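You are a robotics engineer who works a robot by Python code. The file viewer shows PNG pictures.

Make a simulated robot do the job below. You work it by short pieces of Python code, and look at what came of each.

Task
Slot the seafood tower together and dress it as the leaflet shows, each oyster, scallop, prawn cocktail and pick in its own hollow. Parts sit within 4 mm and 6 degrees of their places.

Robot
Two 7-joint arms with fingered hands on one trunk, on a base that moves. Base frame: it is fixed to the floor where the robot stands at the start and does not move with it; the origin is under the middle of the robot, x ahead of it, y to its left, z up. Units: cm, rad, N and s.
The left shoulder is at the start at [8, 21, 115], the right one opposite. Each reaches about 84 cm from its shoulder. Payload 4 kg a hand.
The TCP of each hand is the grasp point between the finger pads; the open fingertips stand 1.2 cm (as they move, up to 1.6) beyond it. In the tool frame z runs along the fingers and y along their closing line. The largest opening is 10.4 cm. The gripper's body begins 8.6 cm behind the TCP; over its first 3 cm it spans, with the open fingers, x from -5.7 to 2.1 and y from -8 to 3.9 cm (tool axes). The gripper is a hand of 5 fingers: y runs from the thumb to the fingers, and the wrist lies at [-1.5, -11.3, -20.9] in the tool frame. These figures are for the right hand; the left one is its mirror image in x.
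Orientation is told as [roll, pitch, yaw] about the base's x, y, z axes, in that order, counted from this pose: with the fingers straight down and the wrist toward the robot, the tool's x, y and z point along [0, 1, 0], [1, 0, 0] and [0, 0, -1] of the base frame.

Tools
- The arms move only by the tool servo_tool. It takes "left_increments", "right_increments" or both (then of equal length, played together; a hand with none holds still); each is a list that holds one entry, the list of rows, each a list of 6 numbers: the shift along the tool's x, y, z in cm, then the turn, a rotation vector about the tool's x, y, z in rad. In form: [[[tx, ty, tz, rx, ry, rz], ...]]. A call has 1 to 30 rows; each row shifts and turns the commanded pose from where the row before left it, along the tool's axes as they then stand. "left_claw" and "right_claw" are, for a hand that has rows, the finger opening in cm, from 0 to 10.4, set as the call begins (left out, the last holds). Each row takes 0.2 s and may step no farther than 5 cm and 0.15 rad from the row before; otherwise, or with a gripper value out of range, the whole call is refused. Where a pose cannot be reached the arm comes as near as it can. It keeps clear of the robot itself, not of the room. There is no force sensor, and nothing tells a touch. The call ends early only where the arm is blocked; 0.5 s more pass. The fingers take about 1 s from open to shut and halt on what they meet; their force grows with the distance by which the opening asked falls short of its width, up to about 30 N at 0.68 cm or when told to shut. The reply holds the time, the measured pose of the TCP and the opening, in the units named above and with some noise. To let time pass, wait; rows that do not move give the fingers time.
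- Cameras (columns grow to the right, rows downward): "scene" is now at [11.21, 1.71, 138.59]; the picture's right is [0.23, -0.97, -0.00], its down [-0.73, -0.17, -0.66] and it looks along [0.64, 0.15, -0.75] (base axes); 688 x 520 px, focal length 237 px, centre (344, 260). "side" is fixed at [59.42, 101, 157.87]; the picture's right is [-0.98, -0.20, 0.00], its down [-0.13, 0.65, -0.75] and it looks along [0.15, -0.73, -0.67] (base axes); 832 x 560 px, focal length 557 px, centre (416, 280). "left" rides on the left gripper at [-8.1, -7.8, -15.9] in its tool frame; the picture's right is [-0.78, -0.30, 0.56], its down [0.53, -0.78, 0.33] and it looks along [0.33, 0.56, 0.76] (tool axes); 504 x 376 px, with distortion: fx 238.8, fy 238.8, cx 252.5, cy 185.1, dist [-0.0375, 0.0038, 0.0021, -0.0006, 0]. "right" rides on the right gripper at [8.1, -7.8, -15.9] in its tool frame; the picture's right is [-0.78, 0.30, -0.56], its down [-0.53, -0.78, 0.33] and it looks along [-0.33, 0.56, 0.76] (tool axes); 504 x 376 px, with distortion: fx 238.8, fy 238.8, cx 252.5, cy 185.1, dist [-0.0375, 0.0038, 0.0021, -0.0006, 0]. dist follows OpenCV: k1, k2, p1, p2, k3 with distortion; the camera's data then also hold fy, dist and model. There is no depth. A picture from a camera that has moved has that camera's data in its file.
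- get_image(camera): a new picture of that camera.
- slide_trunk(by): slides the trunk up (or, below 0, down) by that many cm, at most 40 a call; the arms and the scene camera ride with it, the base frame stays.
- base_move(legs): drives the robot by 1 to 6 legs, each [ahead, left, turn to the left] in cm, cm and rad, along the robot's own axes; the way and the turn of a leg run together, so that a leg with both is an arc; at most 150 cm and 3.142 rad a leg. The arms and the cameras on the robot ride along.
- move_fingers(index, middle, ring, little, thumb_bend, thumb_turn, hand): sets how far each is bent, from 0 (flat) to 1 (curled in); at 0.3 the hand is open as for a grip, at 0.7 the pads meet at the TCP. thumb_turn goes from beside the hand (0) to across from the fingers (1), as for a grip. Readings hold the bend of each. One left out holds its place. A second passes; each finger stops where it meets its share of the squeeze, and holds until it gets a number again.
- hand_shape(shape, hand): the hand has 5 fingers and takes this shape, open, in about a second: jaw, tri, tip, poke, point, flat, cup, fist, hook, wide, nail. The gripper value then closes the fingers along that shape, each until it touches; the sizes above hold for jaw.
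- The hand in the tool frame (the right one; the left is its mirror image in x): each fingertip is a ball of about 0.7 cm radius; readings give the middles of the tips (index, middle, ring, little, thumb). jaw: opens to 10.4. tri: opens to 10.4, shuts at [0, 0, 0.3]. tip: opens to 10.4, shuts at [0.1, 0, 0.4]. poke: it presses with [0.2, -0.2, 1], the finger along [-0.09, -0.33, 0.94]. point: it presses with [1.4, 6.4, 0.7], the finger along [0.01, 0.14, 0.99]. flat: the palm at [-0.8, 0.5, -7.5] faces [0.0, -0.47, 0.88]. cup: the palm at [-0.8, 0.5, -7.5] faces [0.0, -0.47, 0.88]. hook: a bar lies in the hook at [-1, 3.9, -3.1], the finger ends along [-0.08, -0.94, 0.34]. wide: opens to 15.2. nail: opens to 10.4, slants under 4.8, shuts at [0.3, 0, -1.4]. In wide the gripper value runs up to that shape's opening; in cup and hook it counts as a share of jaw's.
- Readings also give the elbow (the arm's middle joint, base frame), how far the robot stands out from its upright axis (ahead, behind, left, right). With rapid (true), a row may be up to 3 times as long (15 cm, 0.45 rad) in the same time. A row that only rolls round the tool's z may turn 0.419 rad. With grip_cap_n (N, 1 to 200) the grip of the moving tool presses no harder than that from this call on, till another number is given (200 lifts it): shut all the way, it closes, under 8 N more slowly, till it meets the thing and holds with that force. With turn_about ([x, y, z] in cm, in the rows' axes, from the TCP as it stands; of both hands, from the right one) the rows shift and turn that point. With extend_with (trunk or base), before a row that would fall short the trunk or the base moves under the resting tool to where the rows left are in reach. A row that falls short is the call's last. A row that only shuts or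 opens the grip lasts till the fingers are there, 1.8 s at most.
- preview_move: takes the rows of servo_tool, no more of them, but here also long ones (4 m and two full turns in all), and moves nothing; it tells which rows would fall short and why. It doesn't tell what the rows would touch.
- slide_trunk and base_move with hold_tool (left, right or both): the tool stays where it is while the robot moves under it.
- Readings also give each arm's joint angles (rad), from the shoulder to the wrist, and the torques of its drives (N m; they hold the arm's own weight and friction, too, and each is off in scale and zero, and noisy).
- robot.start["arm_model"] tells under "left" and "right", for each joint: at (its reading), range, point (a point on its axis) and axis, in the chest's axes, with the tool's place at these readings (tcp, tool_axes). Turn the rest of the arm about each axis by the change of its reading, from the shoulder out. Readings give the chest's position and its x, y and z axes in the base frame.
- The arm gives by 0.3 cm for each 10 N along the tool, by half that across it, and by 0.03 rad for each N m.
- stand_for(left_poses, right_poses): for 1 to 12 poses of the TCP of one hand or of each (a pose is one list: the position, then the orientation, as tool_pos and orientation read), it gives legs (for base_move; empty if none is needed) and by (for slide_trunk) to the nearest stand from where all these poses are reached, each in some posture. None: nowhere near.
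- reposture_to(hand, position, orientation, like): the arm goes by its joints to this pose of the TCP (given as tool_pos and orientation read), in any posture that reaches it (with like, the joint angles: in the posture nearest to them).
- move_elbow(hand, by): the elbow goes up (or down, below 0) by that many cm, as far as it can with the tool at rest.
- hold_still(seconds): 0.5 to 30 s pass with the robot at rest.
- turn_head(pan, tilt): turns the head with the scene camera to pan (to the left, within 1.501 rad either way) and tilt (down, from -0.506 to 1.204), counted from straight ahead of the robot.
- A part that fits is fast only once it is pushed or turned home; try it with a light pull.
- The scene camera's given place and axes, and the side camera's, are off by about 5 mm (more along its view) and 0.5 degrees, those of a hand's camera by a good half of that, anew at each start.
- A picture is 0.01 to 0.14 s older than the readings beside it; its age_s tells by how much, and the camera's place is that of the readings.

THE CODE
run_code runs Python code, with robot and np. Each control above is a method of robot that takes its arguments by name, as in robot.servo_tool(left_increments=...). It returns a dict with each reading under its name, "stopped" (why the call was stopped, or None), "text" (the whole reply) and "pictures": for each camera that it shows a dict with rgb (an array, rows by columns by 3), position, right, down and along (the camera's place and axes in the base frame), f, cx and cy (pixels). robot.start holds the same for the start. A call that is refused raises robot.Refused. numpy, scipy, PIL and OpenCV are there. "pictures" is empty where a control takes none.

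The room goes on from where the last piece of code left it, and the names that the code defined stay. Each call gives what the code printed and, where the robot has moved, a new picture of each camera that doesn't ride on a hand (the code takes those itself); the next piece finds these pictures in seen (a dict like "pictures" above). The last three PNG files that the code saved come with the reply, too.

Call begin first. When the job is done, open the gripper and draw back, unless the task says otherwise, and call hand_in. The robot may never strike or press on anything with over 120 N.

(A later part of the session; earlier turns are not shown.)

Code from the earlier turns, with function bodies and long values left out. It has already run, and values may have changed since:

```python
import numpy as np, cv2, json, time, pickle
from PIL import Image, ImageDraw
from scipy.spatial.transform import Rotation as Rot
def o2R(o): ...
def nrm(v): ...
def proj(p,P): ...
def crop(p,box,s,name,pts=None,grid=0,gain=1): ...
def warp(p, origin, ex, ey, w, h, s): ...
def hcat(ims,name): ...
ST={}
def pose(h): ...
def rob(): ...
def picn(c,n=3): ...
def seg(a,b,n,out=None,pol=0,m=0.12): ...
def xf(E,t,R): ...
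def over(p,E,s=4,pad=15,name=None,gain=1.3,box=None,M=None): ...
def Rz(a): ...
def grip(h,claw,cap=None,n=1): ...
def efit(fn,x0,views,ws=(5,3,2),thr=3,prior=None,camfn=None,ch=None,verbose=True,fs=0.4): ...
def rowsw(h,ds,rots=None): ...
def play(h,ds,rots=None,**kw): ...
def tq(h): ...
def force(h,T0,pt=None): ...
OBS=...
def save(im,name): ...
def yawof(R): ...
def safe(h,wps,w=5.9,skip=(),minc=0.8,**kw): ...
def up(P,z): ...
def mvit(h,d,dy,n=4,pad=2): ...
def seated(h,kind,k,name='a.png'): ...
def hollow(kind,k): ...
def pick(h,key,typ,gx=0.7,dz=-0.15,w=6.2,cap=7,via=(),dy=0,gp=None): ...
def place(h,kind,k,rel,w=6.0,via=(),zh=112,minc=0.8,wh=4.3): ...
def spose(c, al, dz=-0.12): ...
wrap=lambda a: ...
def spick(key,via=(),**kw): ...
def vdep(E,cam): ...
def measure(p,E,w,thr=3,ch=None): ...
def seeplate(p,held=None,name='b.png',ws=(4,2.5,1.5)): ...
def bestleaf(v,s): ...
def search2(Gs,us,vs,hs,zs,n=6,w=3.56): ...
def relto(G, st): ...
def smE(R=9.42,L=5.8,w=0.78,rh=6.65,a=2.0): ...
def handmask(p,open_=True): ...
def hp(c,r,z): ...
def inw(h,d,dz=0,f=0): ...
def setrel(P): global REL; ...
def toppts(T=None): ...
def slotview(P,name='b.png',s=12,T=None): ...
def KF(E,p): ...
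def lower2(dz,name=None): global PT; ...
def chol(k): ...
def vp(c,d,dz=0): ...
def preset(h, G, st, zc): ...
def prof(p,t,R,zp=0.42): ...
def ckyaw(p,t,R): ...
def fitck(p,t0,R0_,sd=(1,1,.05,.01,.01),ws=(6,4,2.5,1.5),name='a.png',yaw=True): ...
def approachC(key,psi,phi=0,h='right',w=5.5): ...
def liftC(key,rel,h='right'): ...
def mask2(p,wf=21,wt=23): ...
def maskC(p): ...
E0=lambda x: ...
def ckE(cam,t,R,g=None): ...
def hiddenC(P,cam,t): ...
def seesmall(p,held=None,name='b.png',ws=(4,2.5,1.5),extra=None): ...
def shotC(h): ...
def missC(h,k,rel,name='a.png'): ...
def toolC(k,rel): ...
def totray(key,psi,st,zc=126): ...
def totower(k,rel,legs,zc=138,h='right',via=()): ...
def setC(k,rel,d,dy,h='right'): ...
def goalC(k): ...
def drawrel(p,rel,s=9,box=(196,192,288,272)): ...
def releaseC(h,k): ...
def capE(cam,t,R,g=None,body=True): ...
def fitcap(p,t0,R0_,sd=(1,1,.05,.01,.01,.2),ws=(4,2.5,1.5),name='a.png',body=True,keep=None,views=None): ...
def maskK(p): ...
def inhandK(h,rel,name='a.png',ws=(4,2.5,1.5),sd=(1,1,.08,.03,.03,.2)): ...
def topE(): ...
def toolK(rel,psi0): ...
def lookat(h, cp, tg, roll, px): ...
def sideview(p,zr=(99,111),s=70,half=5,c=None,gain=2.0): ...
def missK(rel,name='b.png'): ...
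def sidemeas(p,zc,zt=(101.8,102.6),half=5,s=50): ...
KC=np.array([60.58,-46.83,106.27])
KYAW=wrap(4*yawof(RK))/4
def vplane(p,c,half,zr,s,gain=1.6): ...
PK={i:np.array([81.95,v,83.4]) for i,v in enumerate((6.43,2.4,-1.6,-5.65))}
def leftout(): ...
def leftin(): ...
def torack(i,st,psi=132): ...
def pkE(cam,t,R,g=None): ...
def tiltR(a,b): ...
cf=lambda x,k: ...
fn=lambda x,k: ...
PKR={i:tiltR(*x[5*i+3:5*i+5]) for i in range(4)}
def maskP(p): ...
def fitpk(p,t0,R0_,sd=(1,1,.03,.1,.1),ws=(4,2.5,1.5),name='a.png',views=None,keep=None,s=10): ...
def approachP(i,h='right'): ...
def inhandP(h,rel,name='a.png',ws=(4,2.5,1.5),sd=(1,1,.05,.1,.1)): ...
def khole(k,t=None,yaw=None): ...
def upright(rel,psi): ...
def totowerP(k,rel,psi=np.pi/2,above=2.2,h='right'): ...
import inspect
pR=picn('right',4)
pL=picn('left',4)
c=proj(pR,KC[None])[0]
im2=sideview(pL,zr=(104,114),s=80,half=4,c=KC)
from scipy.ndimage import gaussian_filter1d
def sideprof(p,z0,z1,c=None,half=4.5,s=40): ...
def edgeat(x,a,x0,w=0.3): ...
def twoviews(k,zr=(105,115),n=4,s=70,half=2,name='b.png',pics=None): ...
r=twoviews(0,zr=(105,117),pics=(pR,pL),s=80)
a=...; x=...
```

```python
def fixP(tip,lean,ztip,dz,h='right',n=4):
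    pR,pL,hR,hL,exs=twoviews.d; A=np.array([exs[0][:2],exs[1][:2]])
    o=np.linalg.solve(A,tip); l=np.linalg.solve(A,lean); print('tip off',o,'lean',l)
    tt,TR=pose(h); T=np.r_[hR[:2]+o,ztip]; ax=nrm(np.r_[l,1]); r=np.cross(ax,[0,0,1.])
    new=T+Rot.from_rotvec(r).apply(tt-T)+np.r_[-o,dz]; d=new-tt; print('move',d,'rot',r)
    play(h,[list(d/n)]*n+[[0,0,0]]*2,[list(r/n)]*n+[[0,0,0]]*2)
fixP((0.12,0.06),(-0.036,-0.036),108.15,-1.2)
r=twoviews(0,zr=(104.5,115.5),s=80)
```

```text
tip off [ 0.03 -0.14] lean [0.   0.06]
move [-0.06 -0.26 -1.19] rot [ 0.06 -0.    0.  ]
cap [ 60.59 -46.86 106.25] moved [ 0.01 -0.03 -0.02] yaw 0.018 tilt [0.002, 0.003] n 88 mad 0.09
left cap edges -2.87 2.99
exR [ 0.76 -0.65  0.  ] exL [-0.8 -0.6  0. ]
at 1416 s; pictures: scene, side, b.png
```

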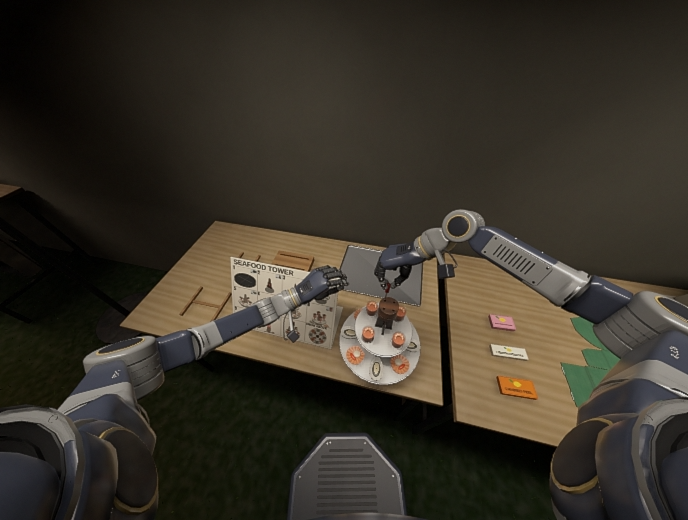

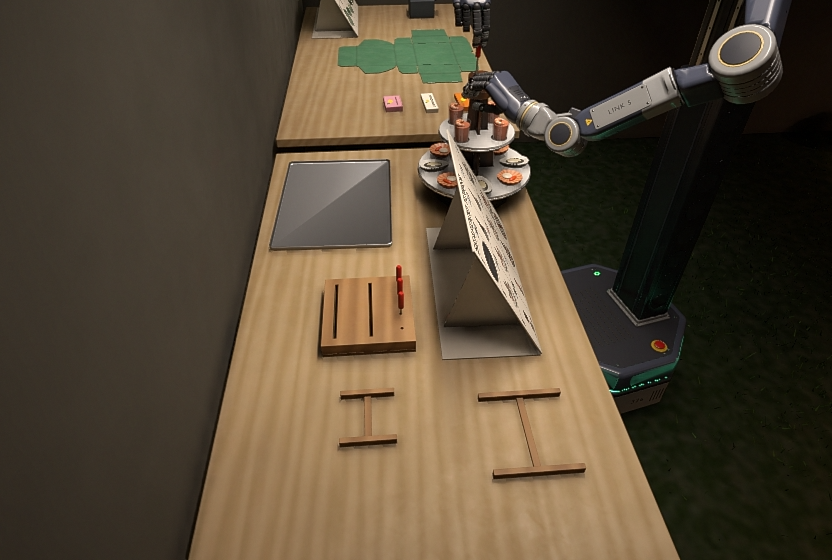

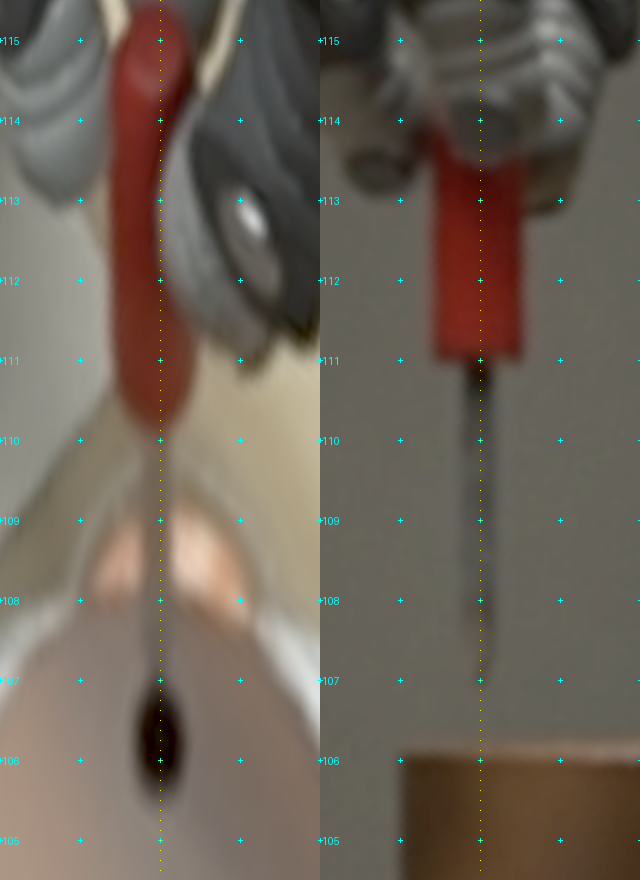

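```python
h='right'
T0=tq(h)
fixP((-0.04,0.0),(-0.005,0.0),107.0,-1.7,n=8)
print(force(h,T0),pose(h)[0])
r=twoviews(0,zr=(104.5,115.5),s=80)
```

```text
tip off [-0.02  0.03] lean [-0.  0.]
move [ 0.05 -0.06 -1.7 ] rot [ 0.  0. -0.]
[-0.35 -1.25 -0.07] [ 62.07 -45.69 112.6 ]
cap [ 60.58 -46.88 106.25] moved [-0.   -0.05 -0.02] yaw 0.019 tilt [0.002, 0.002] n 87 mad 0.19
left cap edges -2.86 3.00
exR [ 0.77 -0.63  0.  ] exL [-0.8 -0.6  0. ]
at 1418 s; pictures: scene, side, b.png
```

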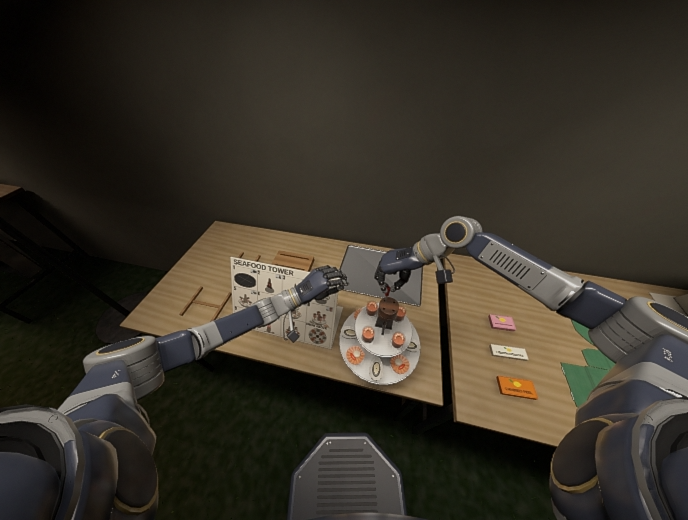

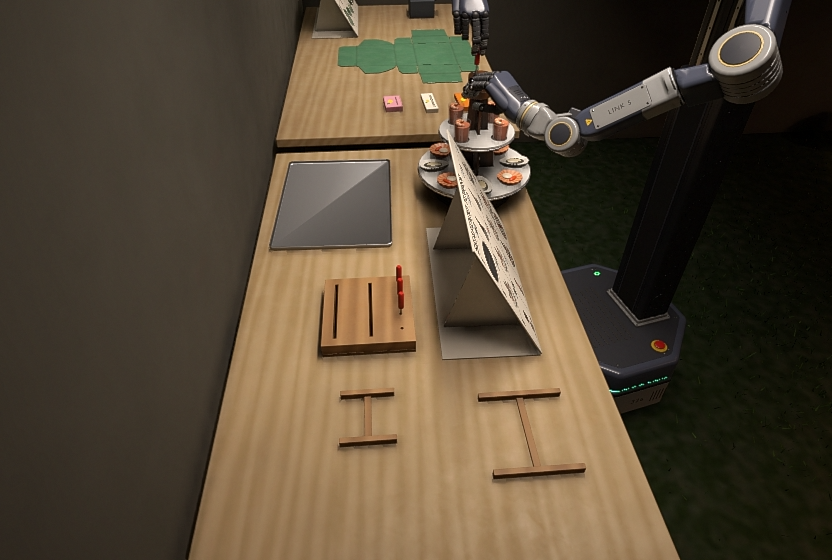

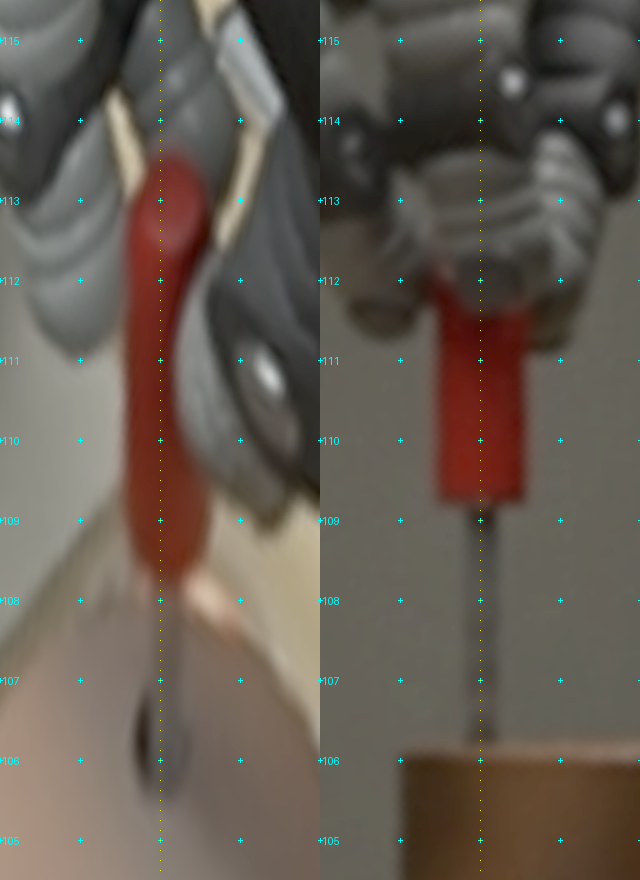

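```python
T0=tq(h)
fixP((0.07,0.0),(0.005,0.0),106.0,-1.2,n=6)
print(force(h,T0),pose(h)[0])
r=twoviews(0,zr=(104.5,115.5),s=80)
```

```text
tip off [ 0.04 -0.06] lean [ 0. -0.]
move [-0.06  0.09 -1.2 ] rot [-0. -0.  0.]
[0.09 0.56 0.14] [ 61.94 -45.45 111.54]
cap [ 60.64 -46.82 106.25] moved [ 0.06  0.01 -0.02] yaw 0.019 tilt [0.002, 0.002] n 84 mad 0.18
left cap edges -2.87 2.99
exR [ 0.76 -0.65  0.  ] exL [-0.8 -0.6  0. ]
at 1419 s; pictures: scene, side, b.png
```

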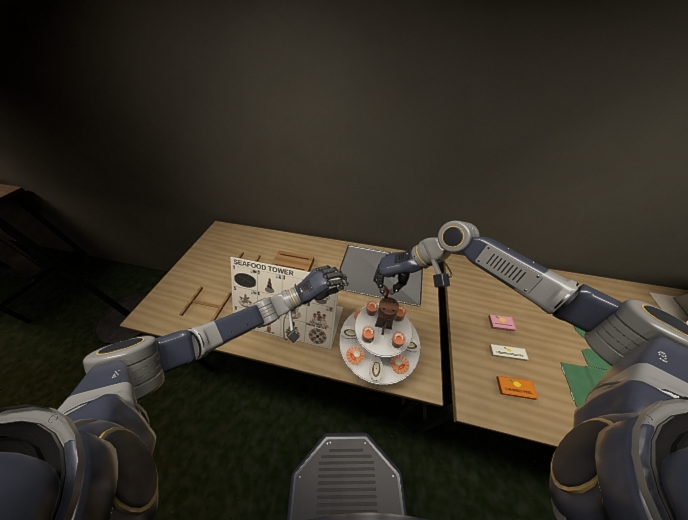

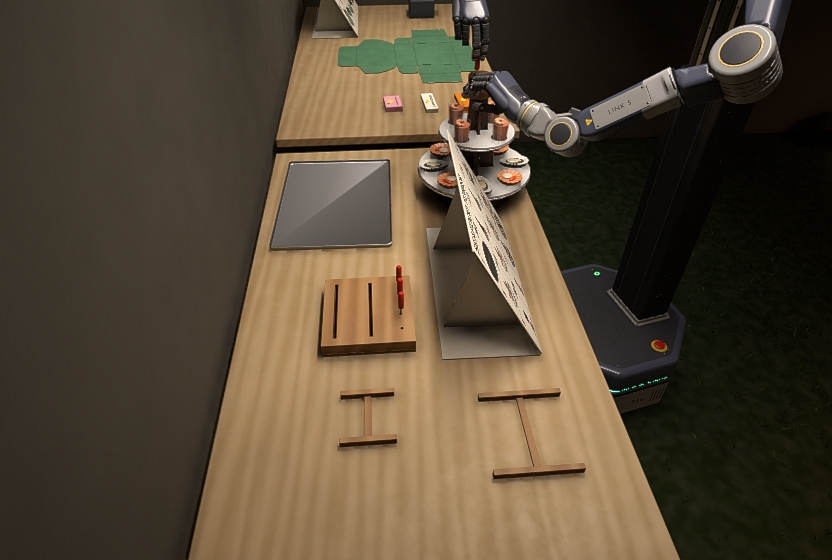

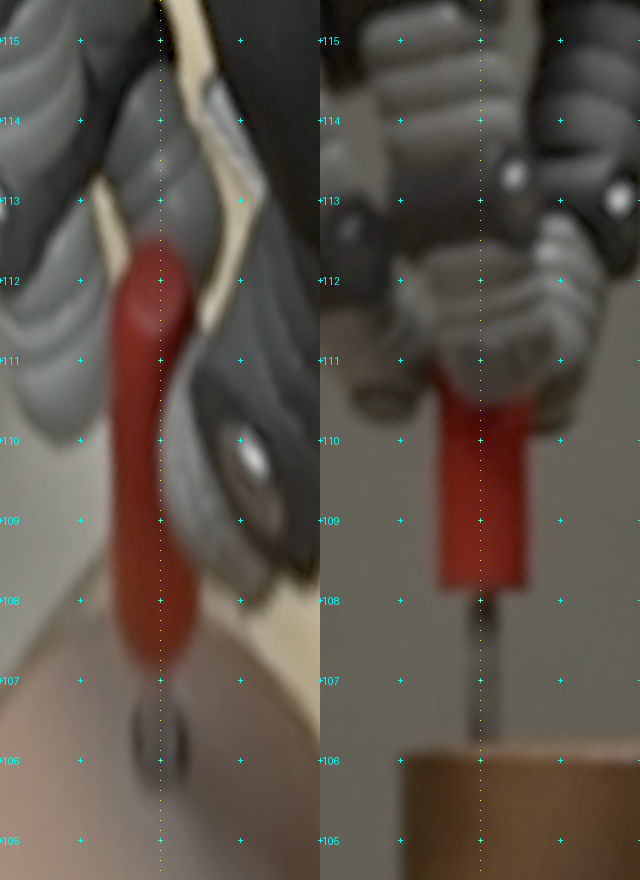

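```python
T0=tq(h)
fixP((-0.03,0.03),(0,0.0),106.0,-0.2,n=2)
print(force(h,T0),pose(h)[0])
grip(h,1.4,None,3)
print(np.array(ST['right_fingertips']))
r=twoviews(0,zr=(104.5,115.5),s=80)
```

```text
tip off [-0.04  0.  ] lean [-0. -0.]
move [ 0.04 -0.   -0.2 ] rot [-0.  0.  0.]
[-0.73 -0.44  0.06] [ 61.97 -45.46 111.38]
right open 1.31 tips [[0.92, 1.43, 0.38], [-0.92, 1.35, 0.44], [-2.49, -0.67, -5.59], [-3.55, -0.84, -6.18], [0.04, -1.5, 0.3]] bend [0.64, 0.65, 0.95, 0.96, 0.65, 1.0]
[[ 0.92  1.43  0.38]
 [-0.92  1.35  0.44]
 [-2.49 -0.67 -5.59]
 [-3.55 -0.84 -6.18]
 [ 0.04 -1.5   0.3 ]]
cap [ 60.65 -46.84 106.27] moved [ 0.07 -0.01 -0.  ] yaw 0.018 tilt [0.001, 0.002] n 81 mad 0.26
left cap edges -2.87 2.99
exR [ 0.76 -0.65  0.  ] exL [-0.8 -0.6  0. ]
at 1422 s; pictures: scene, side, b.png
```

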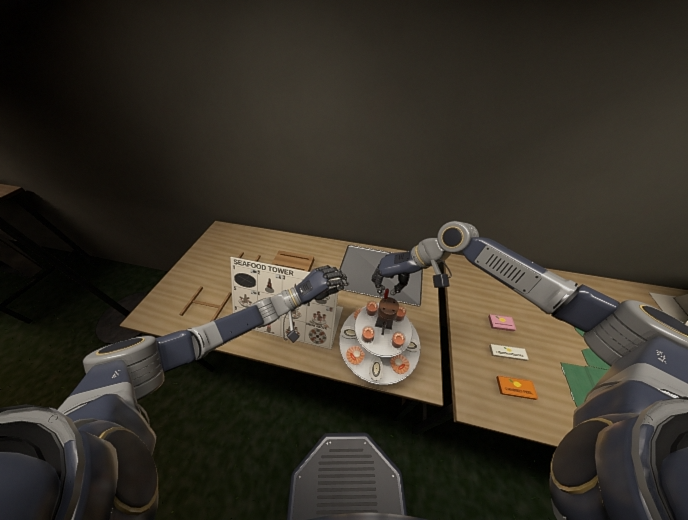

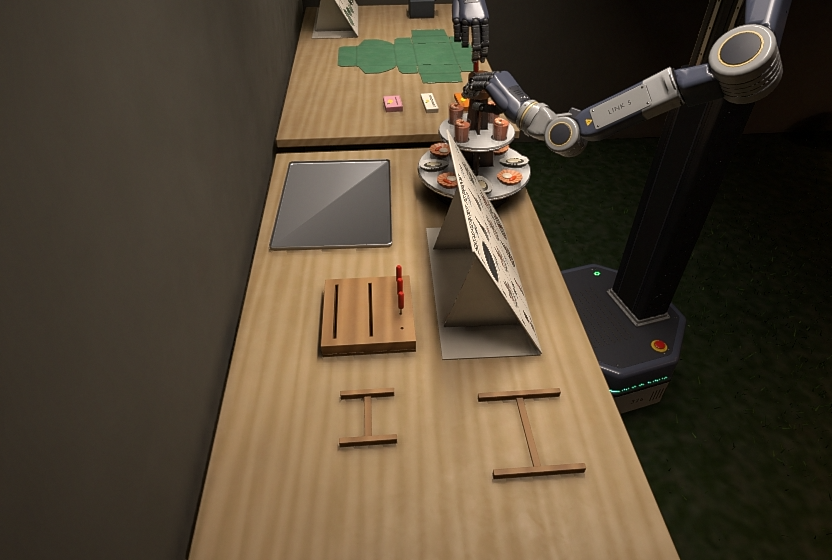

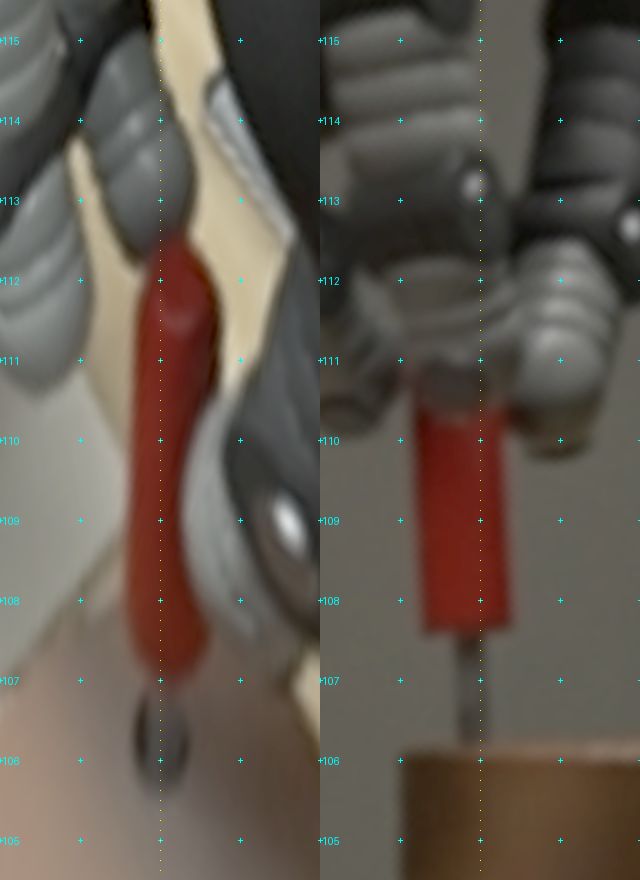

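```python
play(h,[[0,0,0.4]]*8+[[0,0,0]]*2)
r=twoviews(0,zr=(104.5,115.5),s=80)
t,R=fitpk(r[0],khole(0)+[0.25,0,5.3],tiltR(0,0),sd=(1,1,.1,.1,.1),views=[r[0],r[1]])
print({k:(v if np.size(v[0])<4 else '..') for k,v in OBS.items() if k in('cap','P1','small')})
```

```text
cap [ 60.54 -46.95 106.24] moved [-0.04 -0.12 -0.03] yaw 0.021 tilt [0.002, 0.003] n 82 mad 0.16
left cap edges -2.86 3.00
exR [ 0.76 -0.65  0.  ] exL [-0.8 -0.6  0. ]
pick [ 62.25 -45.5  111.38] moved [ 0.09 -0.06 -0.19] lean [0.047, -0.007] n 60 mad 0.21
Traceback (most recent call last):
  File "code279", line 4, in <module>
    print({k:(v if np.size(v[0])<4 else '..') for k,v in OBS.items() if k in('cap','P1','small')})
                           ~^^^
TypeError: 'function' object is not subscriptable
at 1424 s; pictures: scene, side, b.png, a.png
```

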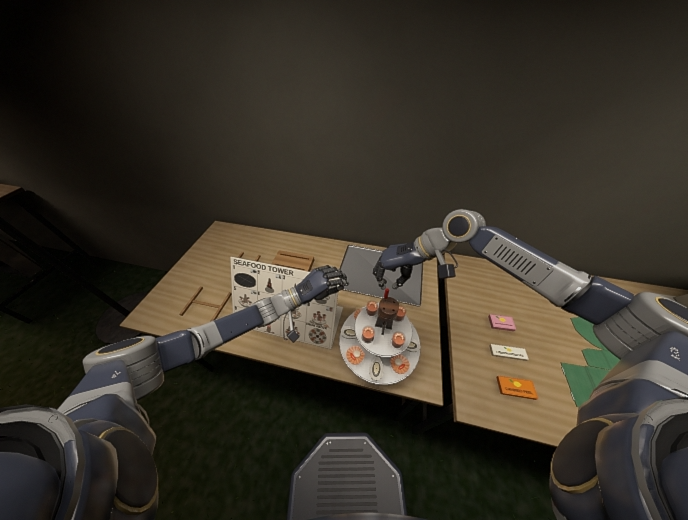

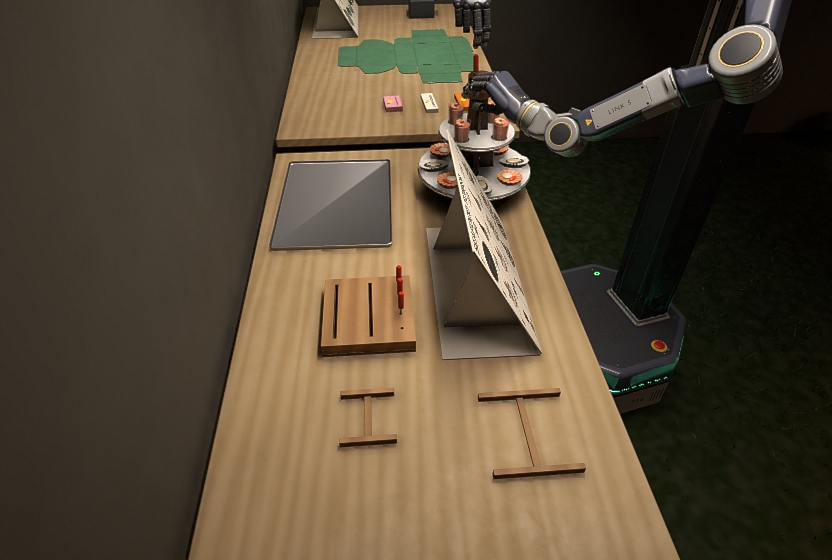

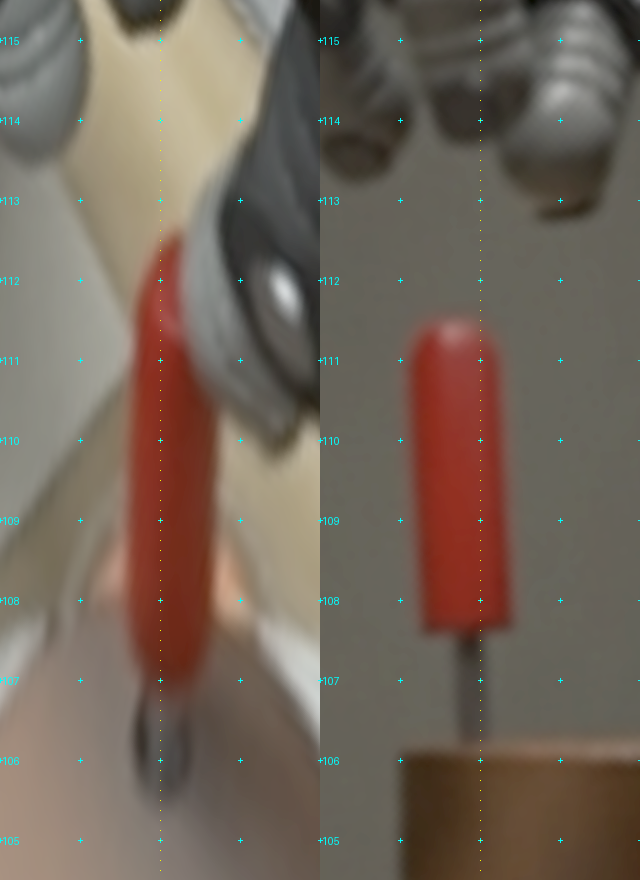

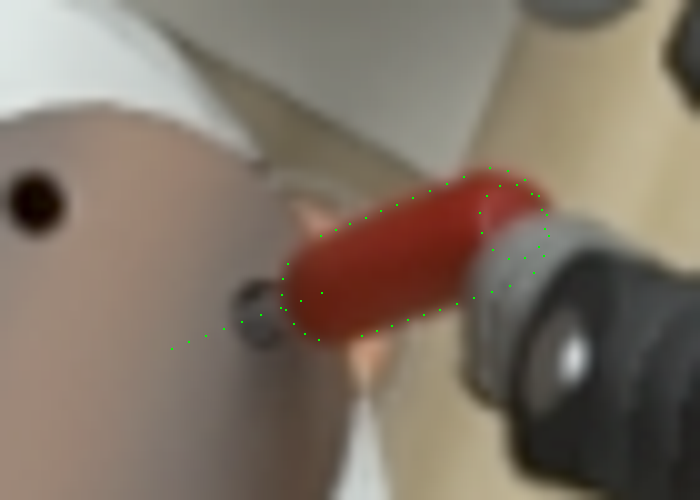

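```python
print(OBS['P1'](np.array([[81.88,2.27,86.],[84,2.27,82]])), OBS['cap'](np.array([[60.58,-46.83,110.]])))
def cylD(c,r,z0,z1):
    def f(P):
        P=np.asarray(P); dr=np.hypot(P[...,0]-c[0],P[...,1]-c[1])-r; dz=np.maximum(z0-P[...,2],P[...,2]-z1)
        return np.hypot(np.maximum(dr,0),np.maximum(dz,0))+np.minimum(np.maximum(dr,dz),0)
    return f
PLACED={0:(t,R)}
OBS['K0']=cylD(t-R[:,2]*1.0,0.62,106.2,111.6)
print(OBS['K0'](np.array([[62.2,-45.5,115.]])))
tt,TR=pose(h); safe(h,[(up(tt,121.5),TR)],w=1.4,st=1.5,pad=1,quiet=True); leftout(); print(pose(h)[0],pose('left')[0],rob())
```

```text
[2.28 1.57] [3.7]
[3.4]
path err 0.00 margin 0.76 K0 4.1 cap 9.3 spine 12.5 Cp0 18.1 q [ 0.82  1.35 -1.38  1.53  1.81 -1.25 -0.68]
path err 0.00 margin 0.21 leaf 9.0 cap 11.9 K0 12.3 Cp0 13.5 q [ 1.65  1.27 -1.98  1.63  0.01  1.11  0.97]
[ 61.86 -45.41 121.62] [ 46.07 -13.89 124.02] [ 12.08 -46.06   0.25 142.66]
at 1430 s; pictures: scene, side
```

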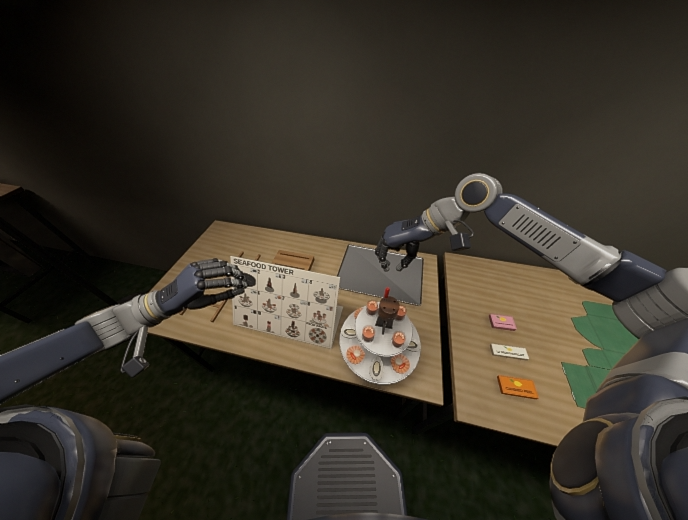

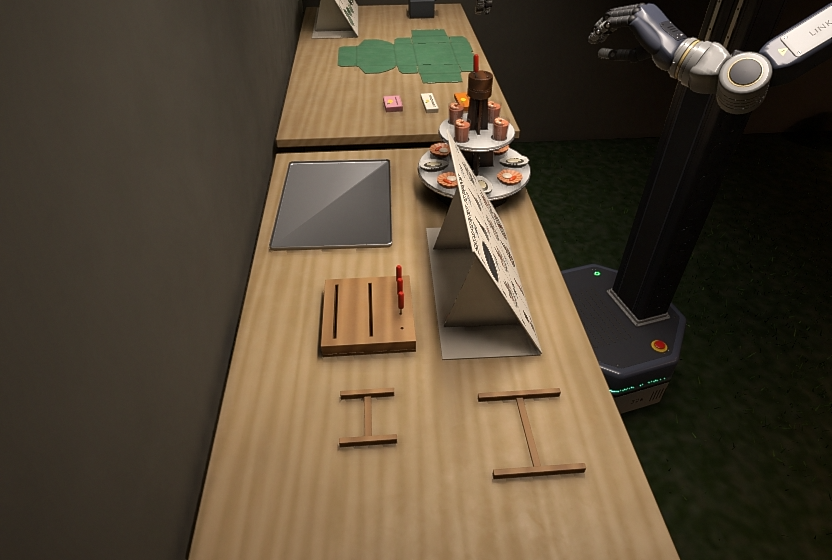

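```python
pa,pb_=torack(1,(34,-24,0.85,133),psi=132)
pb_['mask']=maskP(pb_); t,R=fitpk(pb_,PK[1],PKR[1],sd=(1,1,.03,.03,.03)); print(rob(),pose(h)[0])
```

```text
robot [  6.09 -42.07   0.86 142.67]
[ 53.81 -15.51 117.  ]
path err 0.00 margin 0.66 K0 17.5 leaf 20.0 cap 21.5 spine 24.9 q [ 0.86  1.3  -1.39  1.32  1.82 -1.34 -1.07]
robot [ 22.09 -29.78   0.86 142.48]
robot [ 34.6  -23.75   0.85 142.47]
robot [ 34.39 -23.78   0.85 133.26]
[ 82.21   2.83 107.52] leaf 10.4 K0 16.2 wall 20.3 | leaf 28.4 table 38.1 rack 51.1
path err 0.00 margin 0.73 leaf 4.6 P1 6.1 P2 6.4 P3 8.3 q [ 0.82  0.98 -1.49  1.09  1.65 -1.16 -1.35]
right pos [81.97  2.38 90.5 ] ori [0.003, 0.0, 2.307] open 2.18 err [ 0.09  0.11 -0.22] 0.004 q [ 0.82  1.04 -1.58  1.09  1.75 -1.11 -1.36] elb [ 81.35 -33.01 118.11] t 1442
path err 0.00 margin 0.90 P1 1.9 P2 2.5 leaf 4.6 P3 5.8 q [ 0.78  0.94 -1.52  0.97  1.69 -1.1  -1.45]
pick [81.83  2.25 83.72] moved [-0.04 -0.02  0.  ] lean [-0.028, -0.061] n 40 mad 0.10
[ 34.41 -23.81   0.85 133.  ] [81.78  2.14 86.37]
at 1444 s; pictures: scene, side, a.png
```

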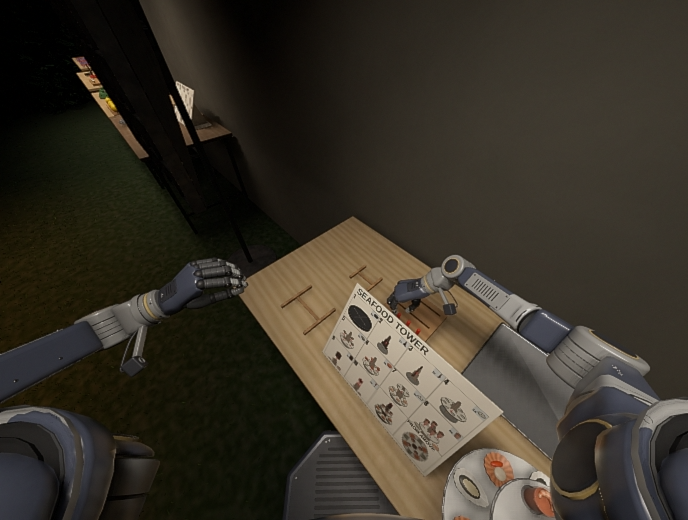

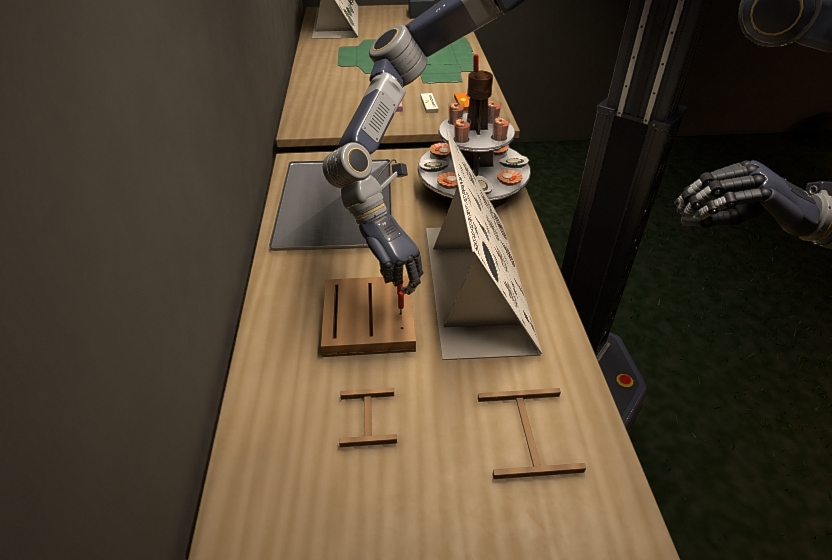

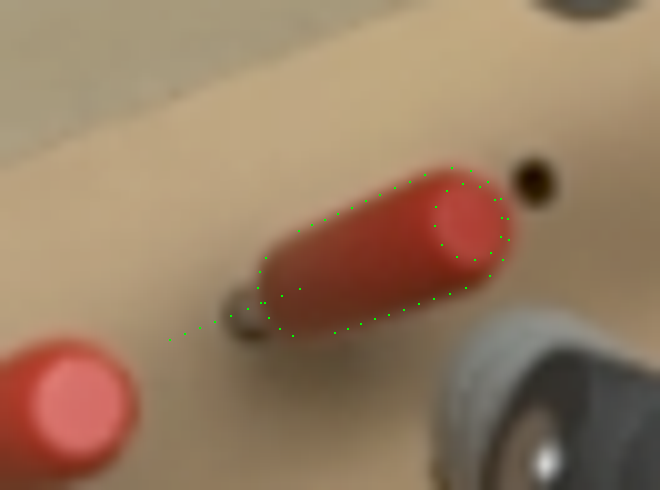

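```python
i=1
rel=approachP(i)
save(fitpk.im,'b.png')
grip(h,0,5,2)
rel=inhandP(h,(np.array([0,0.05,rel[0][2]]),o2R([0,0,np.radians(132)]).T),ws=(5,3,2,1.5))
```

```text
pick [81.84  2.25 83.72] moved [-0.04 -0.03  0.  ] lean [-0.026, -0.064] n 40 mad 0.11
pick [81.83  2.21 83.72] moved [-0.01 -0.03  0.01] lean [-0.026, -0.061] n 41 mad 0.09
to go [-0.08  0.06]
down to 83.06 [ 0.05 -0.12  0.   -0.01 -0.06] [-0.43 -0.35 -0.15 -0.65  0.1   0.    0.02]
pick [81.88  2.25 83.73] moved [0.05 0.04 0.01] lean [-0.027, -0.069] n 39 mad 0.13
in tool [ 0.26 -0.21 -0.67] axis [ 0.06 -0.03 -1.  ]
right open 0.39 tips [[0.9, 0.77, 0.49], [-0.91, 0.8, 0.37], [-2.45, -0.65, -5.79], [-3.62, -0.78, -6.41], [-0.14, -1.07, 0.31]] bend [0.68, 0.7, 0.97, 0.98, 0.67, 1.0]
pick [81.8   2.39 83.74] moved [-0.1  -0.21 -0.  ] lean [-0.048, -0.044] n 29 mad 0.13
  in tool [ 0.21 -0.04 -0.67] axis [0.061, 0.003] open 0.39
at 1450 s; pictures: scene, side, b.png, a.png
```

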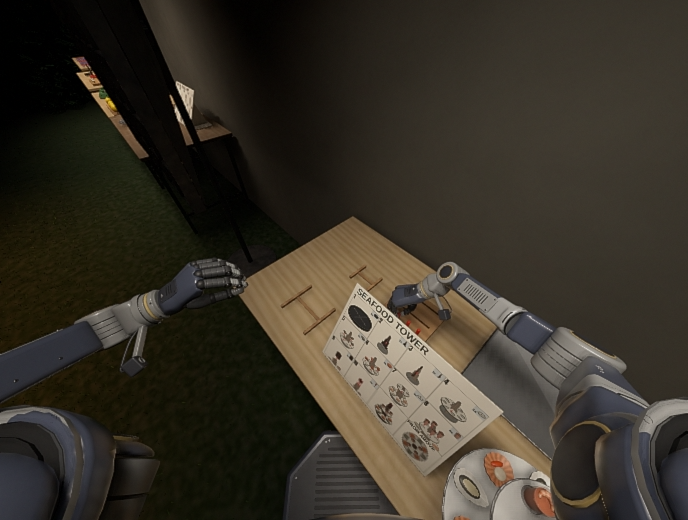

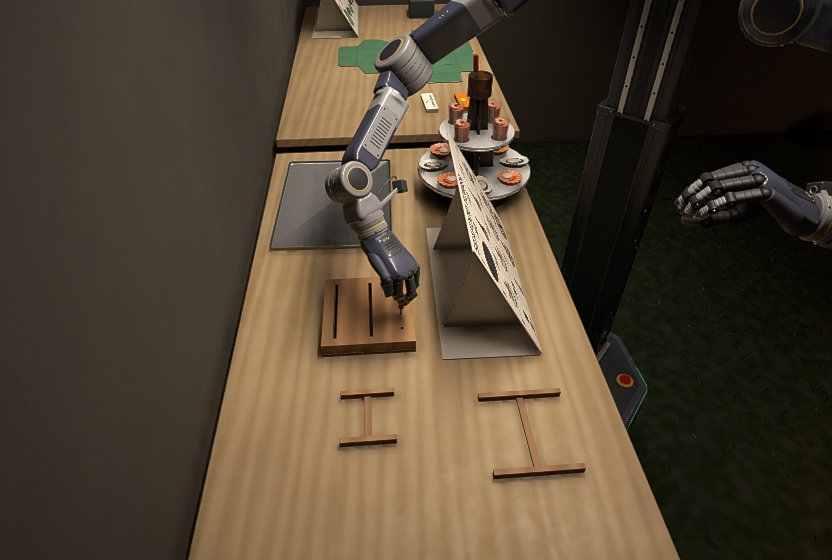

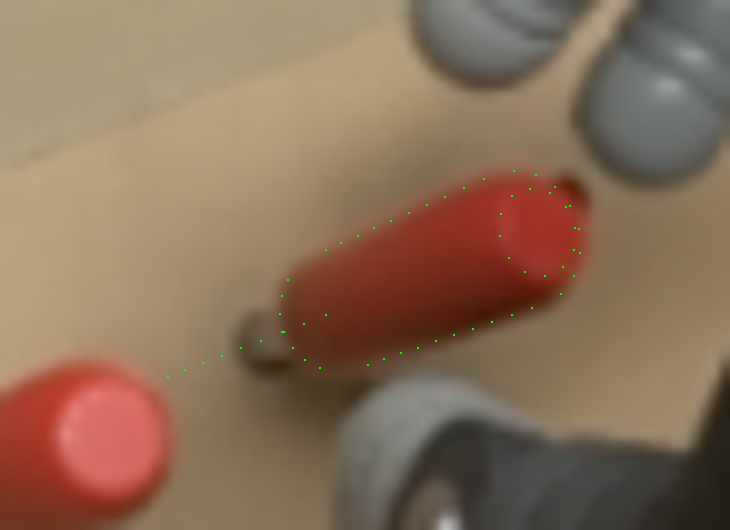

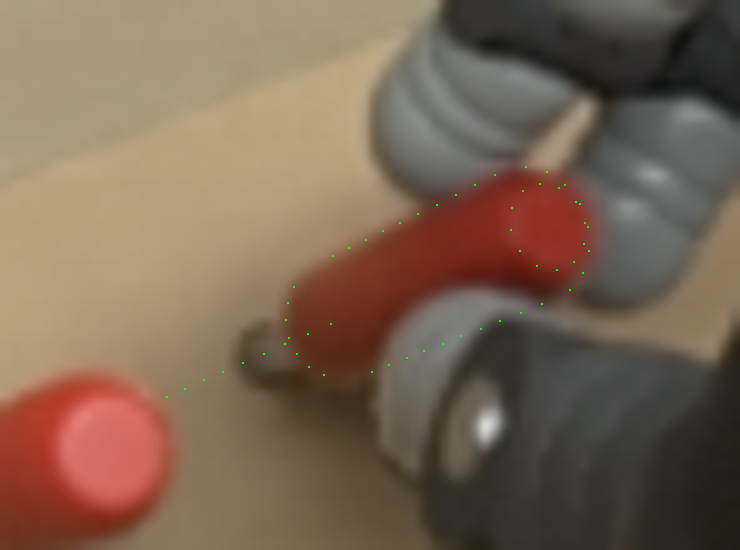

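```python
play(h,[[0,0,0.3]]*6+[[0,0,0.6]]*9+[[0,0,0]]*2)
rel=inhandP(h,rel); OBS.pop('P%d'%i)
print(pose(h)[0])
```

```text
pick [81.93  2.31 90.9 ] moved [-0.04 -0.08  0.  ] lean [-0.062, -0.053] n 31 mad 0.10
  in tool [ 0.3  -0.08 -0.67] axis [0.077, 0.004] open 0.11
[82.06  2.67 90.26]
at 1454 s; pictures: scene, side, a.png
```

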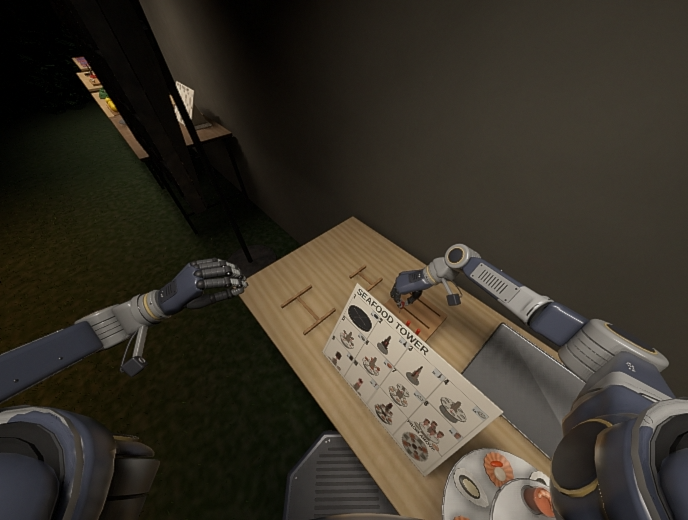

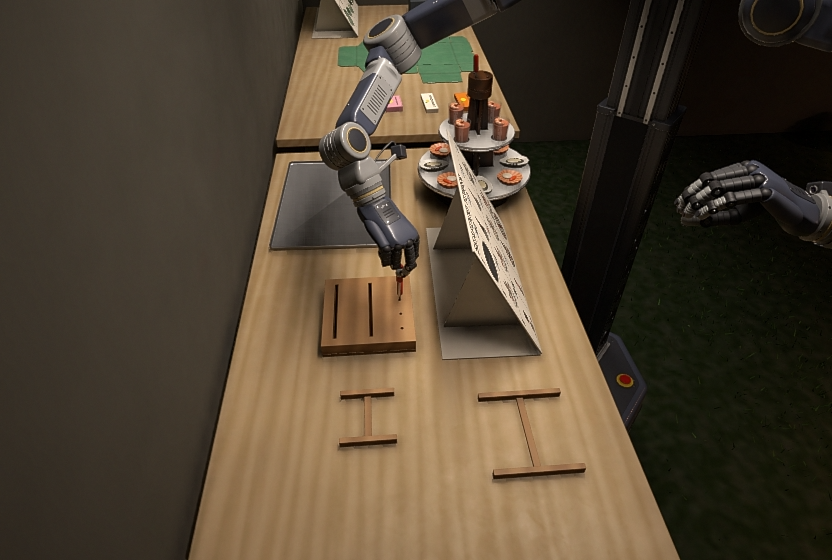

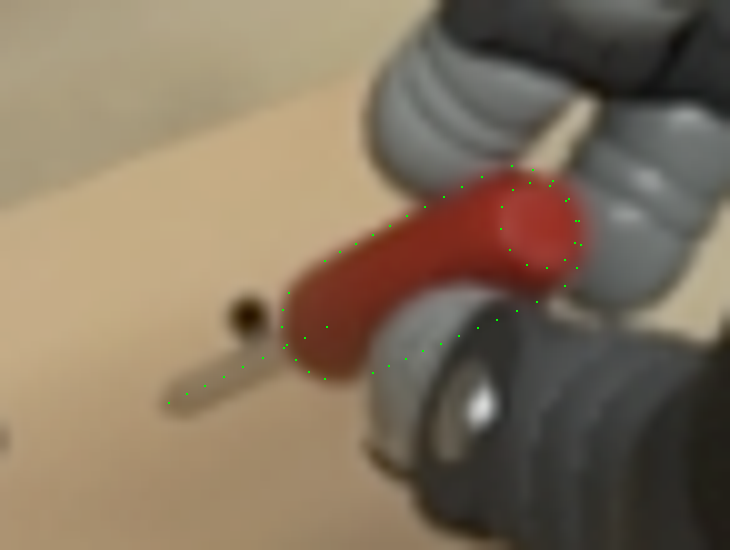

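```python
k=3
totowerP(k,rel,above=2.4)
rel=inhandP(h,rel,name=None)
r=twoviews(k,zr=(105,117),s=80)
```

```text
path err 0.00 margin 0.57 leaf 5.8 P2 8.6 P3 10.5 K0 13.0 q [ 0.84  1.36 -1.29  1.26  1.85 -1.44 -1.06]
robot [ 34.49 -23.79   0.85 142.43]
[ 84.03   2.65 121.43]
robot [ 15.57 -36.25   0.85 142.44]
robot [ 12.44 -45.9    0.26 142.41]
path err 0.00 margin 0.65 K0 8.8 cap 14.0 spine 17.2 Cp3 22.9 q [ 0.89  1.38 -1.38  1.53  1.85 -1.29 -0.71]
path err 0.00 margin 0.36 leaf 7.0 cap 10.6 Cp0 11.1 K0 11.2 q [ 0.76  0.7  -1.64  1.   -0.11  0.88  0.7 ]
path err 0.00 margin 0.77 K0 3.1 cap 8.2 spine 11.4 Cp3 17.3 q [ 0.9   1.29 -1.48  1.52  1.78 -1.21 -0.78]
right pos [ 61.99 -47.94 115.69] ori [0.073, -0.008, 1.572] open 0.44 err [-0.23  0.14 -0.03] 0.006 q [ 0.91  1.32 -1.52  1.54  1.82 -1.17 -0.77] elb [ 46.94 -83.4  135.03] t 1472
pick [ 61.81 -48.1  116.42] moved [ 0.06 -0.01  0.  ] lean [-0.013, 0.034] n 31 mad 0.17
  in tool [ 0.24 -0.09 -0.68] axis [0.086, 0.041] open 0.44
cap [ 60.51 -46.84 106.26] moved [-0.07 -0.01 -0.01] yaw 0.018 tilt [0.001, 0.002] n 83 mad 0.23
left cap edges -2.86 2.99
exR [ 0.75 -0.66  0.  ] exL [-0.84 -0.55  0.  ]
at 1472 s; pictures: scene, side, b.png
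```

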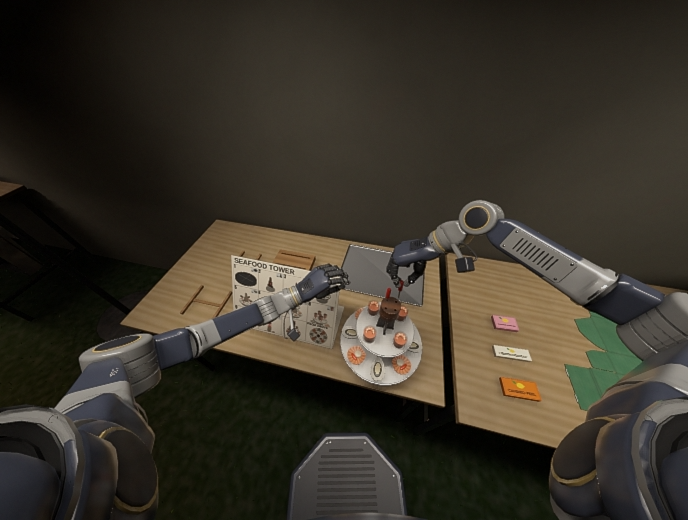

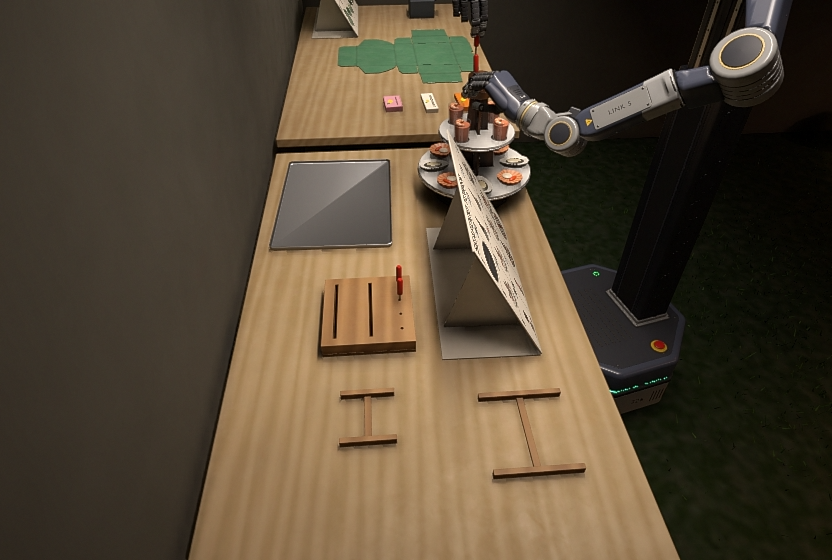

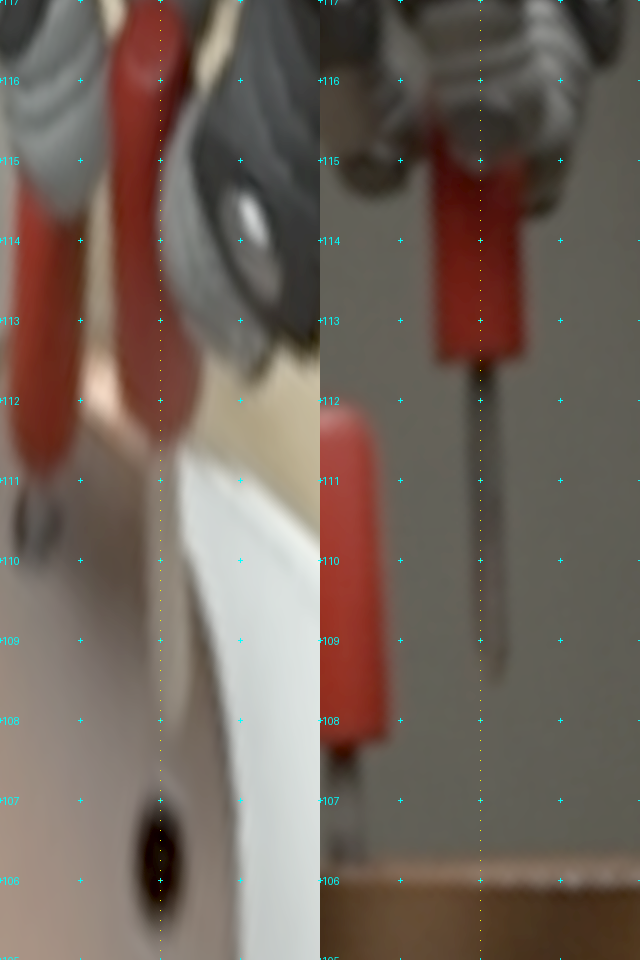

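```python
fixP((0.14,0.175),(-0.033,-0.034),108.4,-1.4)
r=twoviews(k,zr=(104.5,115.5),s=80)
```

```text
tip off [-0.04 -0.26] lean [0.   0.06]
move [ 0.01 -0.14 -1.38] rot [ 0.05 -0.    0.  ]
cap [ 60.6  -46.91 106.26] moved [ 0.02 -0.08 -0.01] yaw 0.021 tilt [0.001, 0.002] n 82 mad 0.19
left cap edges -2.85 3.00
exR [ 0.79 -0.62  0.  ] exL [-0.84 -0.55  0.  ]
at 1474 s; pictures: scene, side, b.png
```

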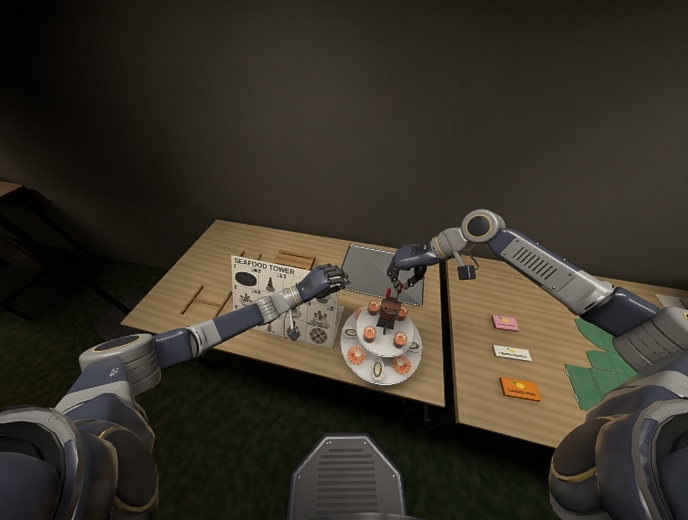

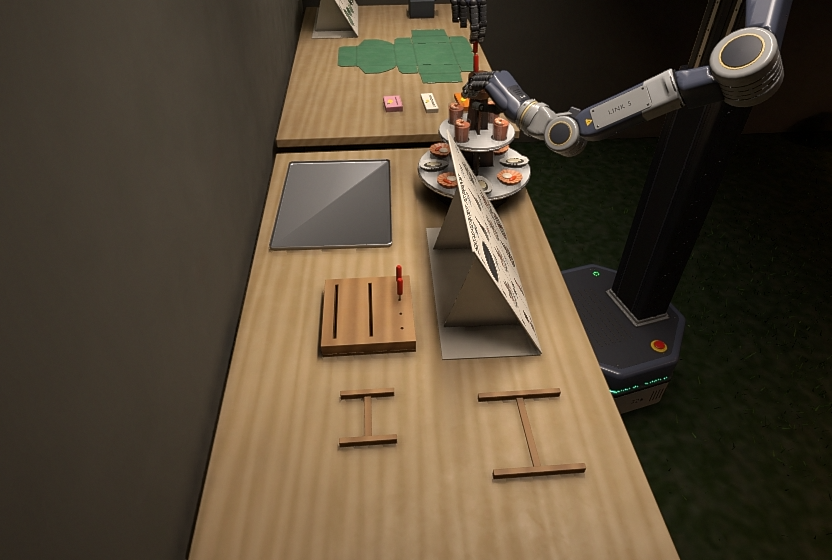

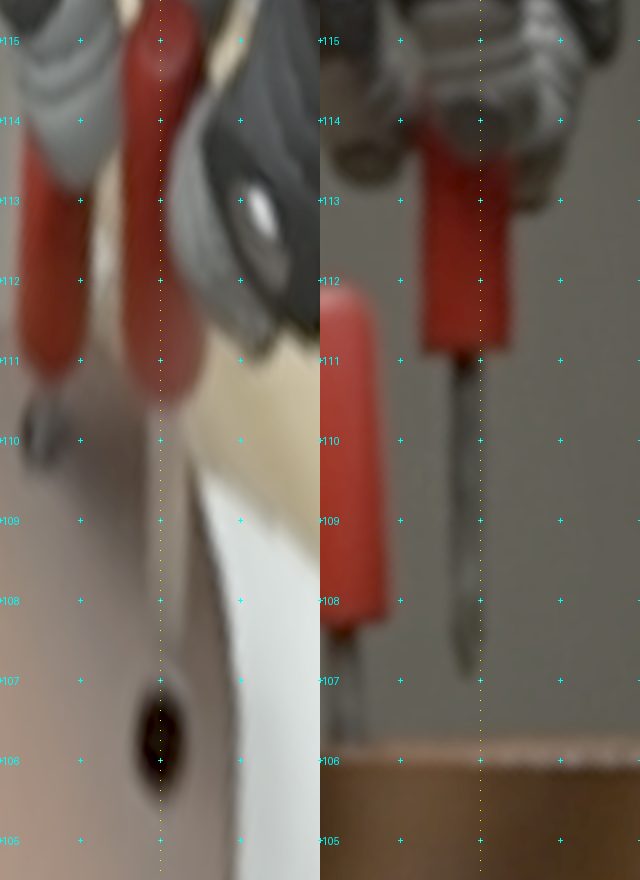

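```python
fixP((0.06,-0.15),(0,0),107.0,-0.35,n=3)
r=twoviews(k,zr=(104.5,115.5),s=80)
```

```text
tip off [0.13 0.07] lean [-0. -0.]
move [-0.13 -0.07 -0.35] rot [-0.  0.  0.]
cap [ 60.59 -46.86 106.26] moved [ 0.01 -0.03 -0.01] yaw 0.019 tilt [0.001, 0.002] n 82 mad 0.17
left cap edges -2.83 3.02
exR [ 0.78 -0.62  0.  ] exL [-0.84 -0.55  0.  ]
at 1475 s; pictures: scene, side, b.png
```

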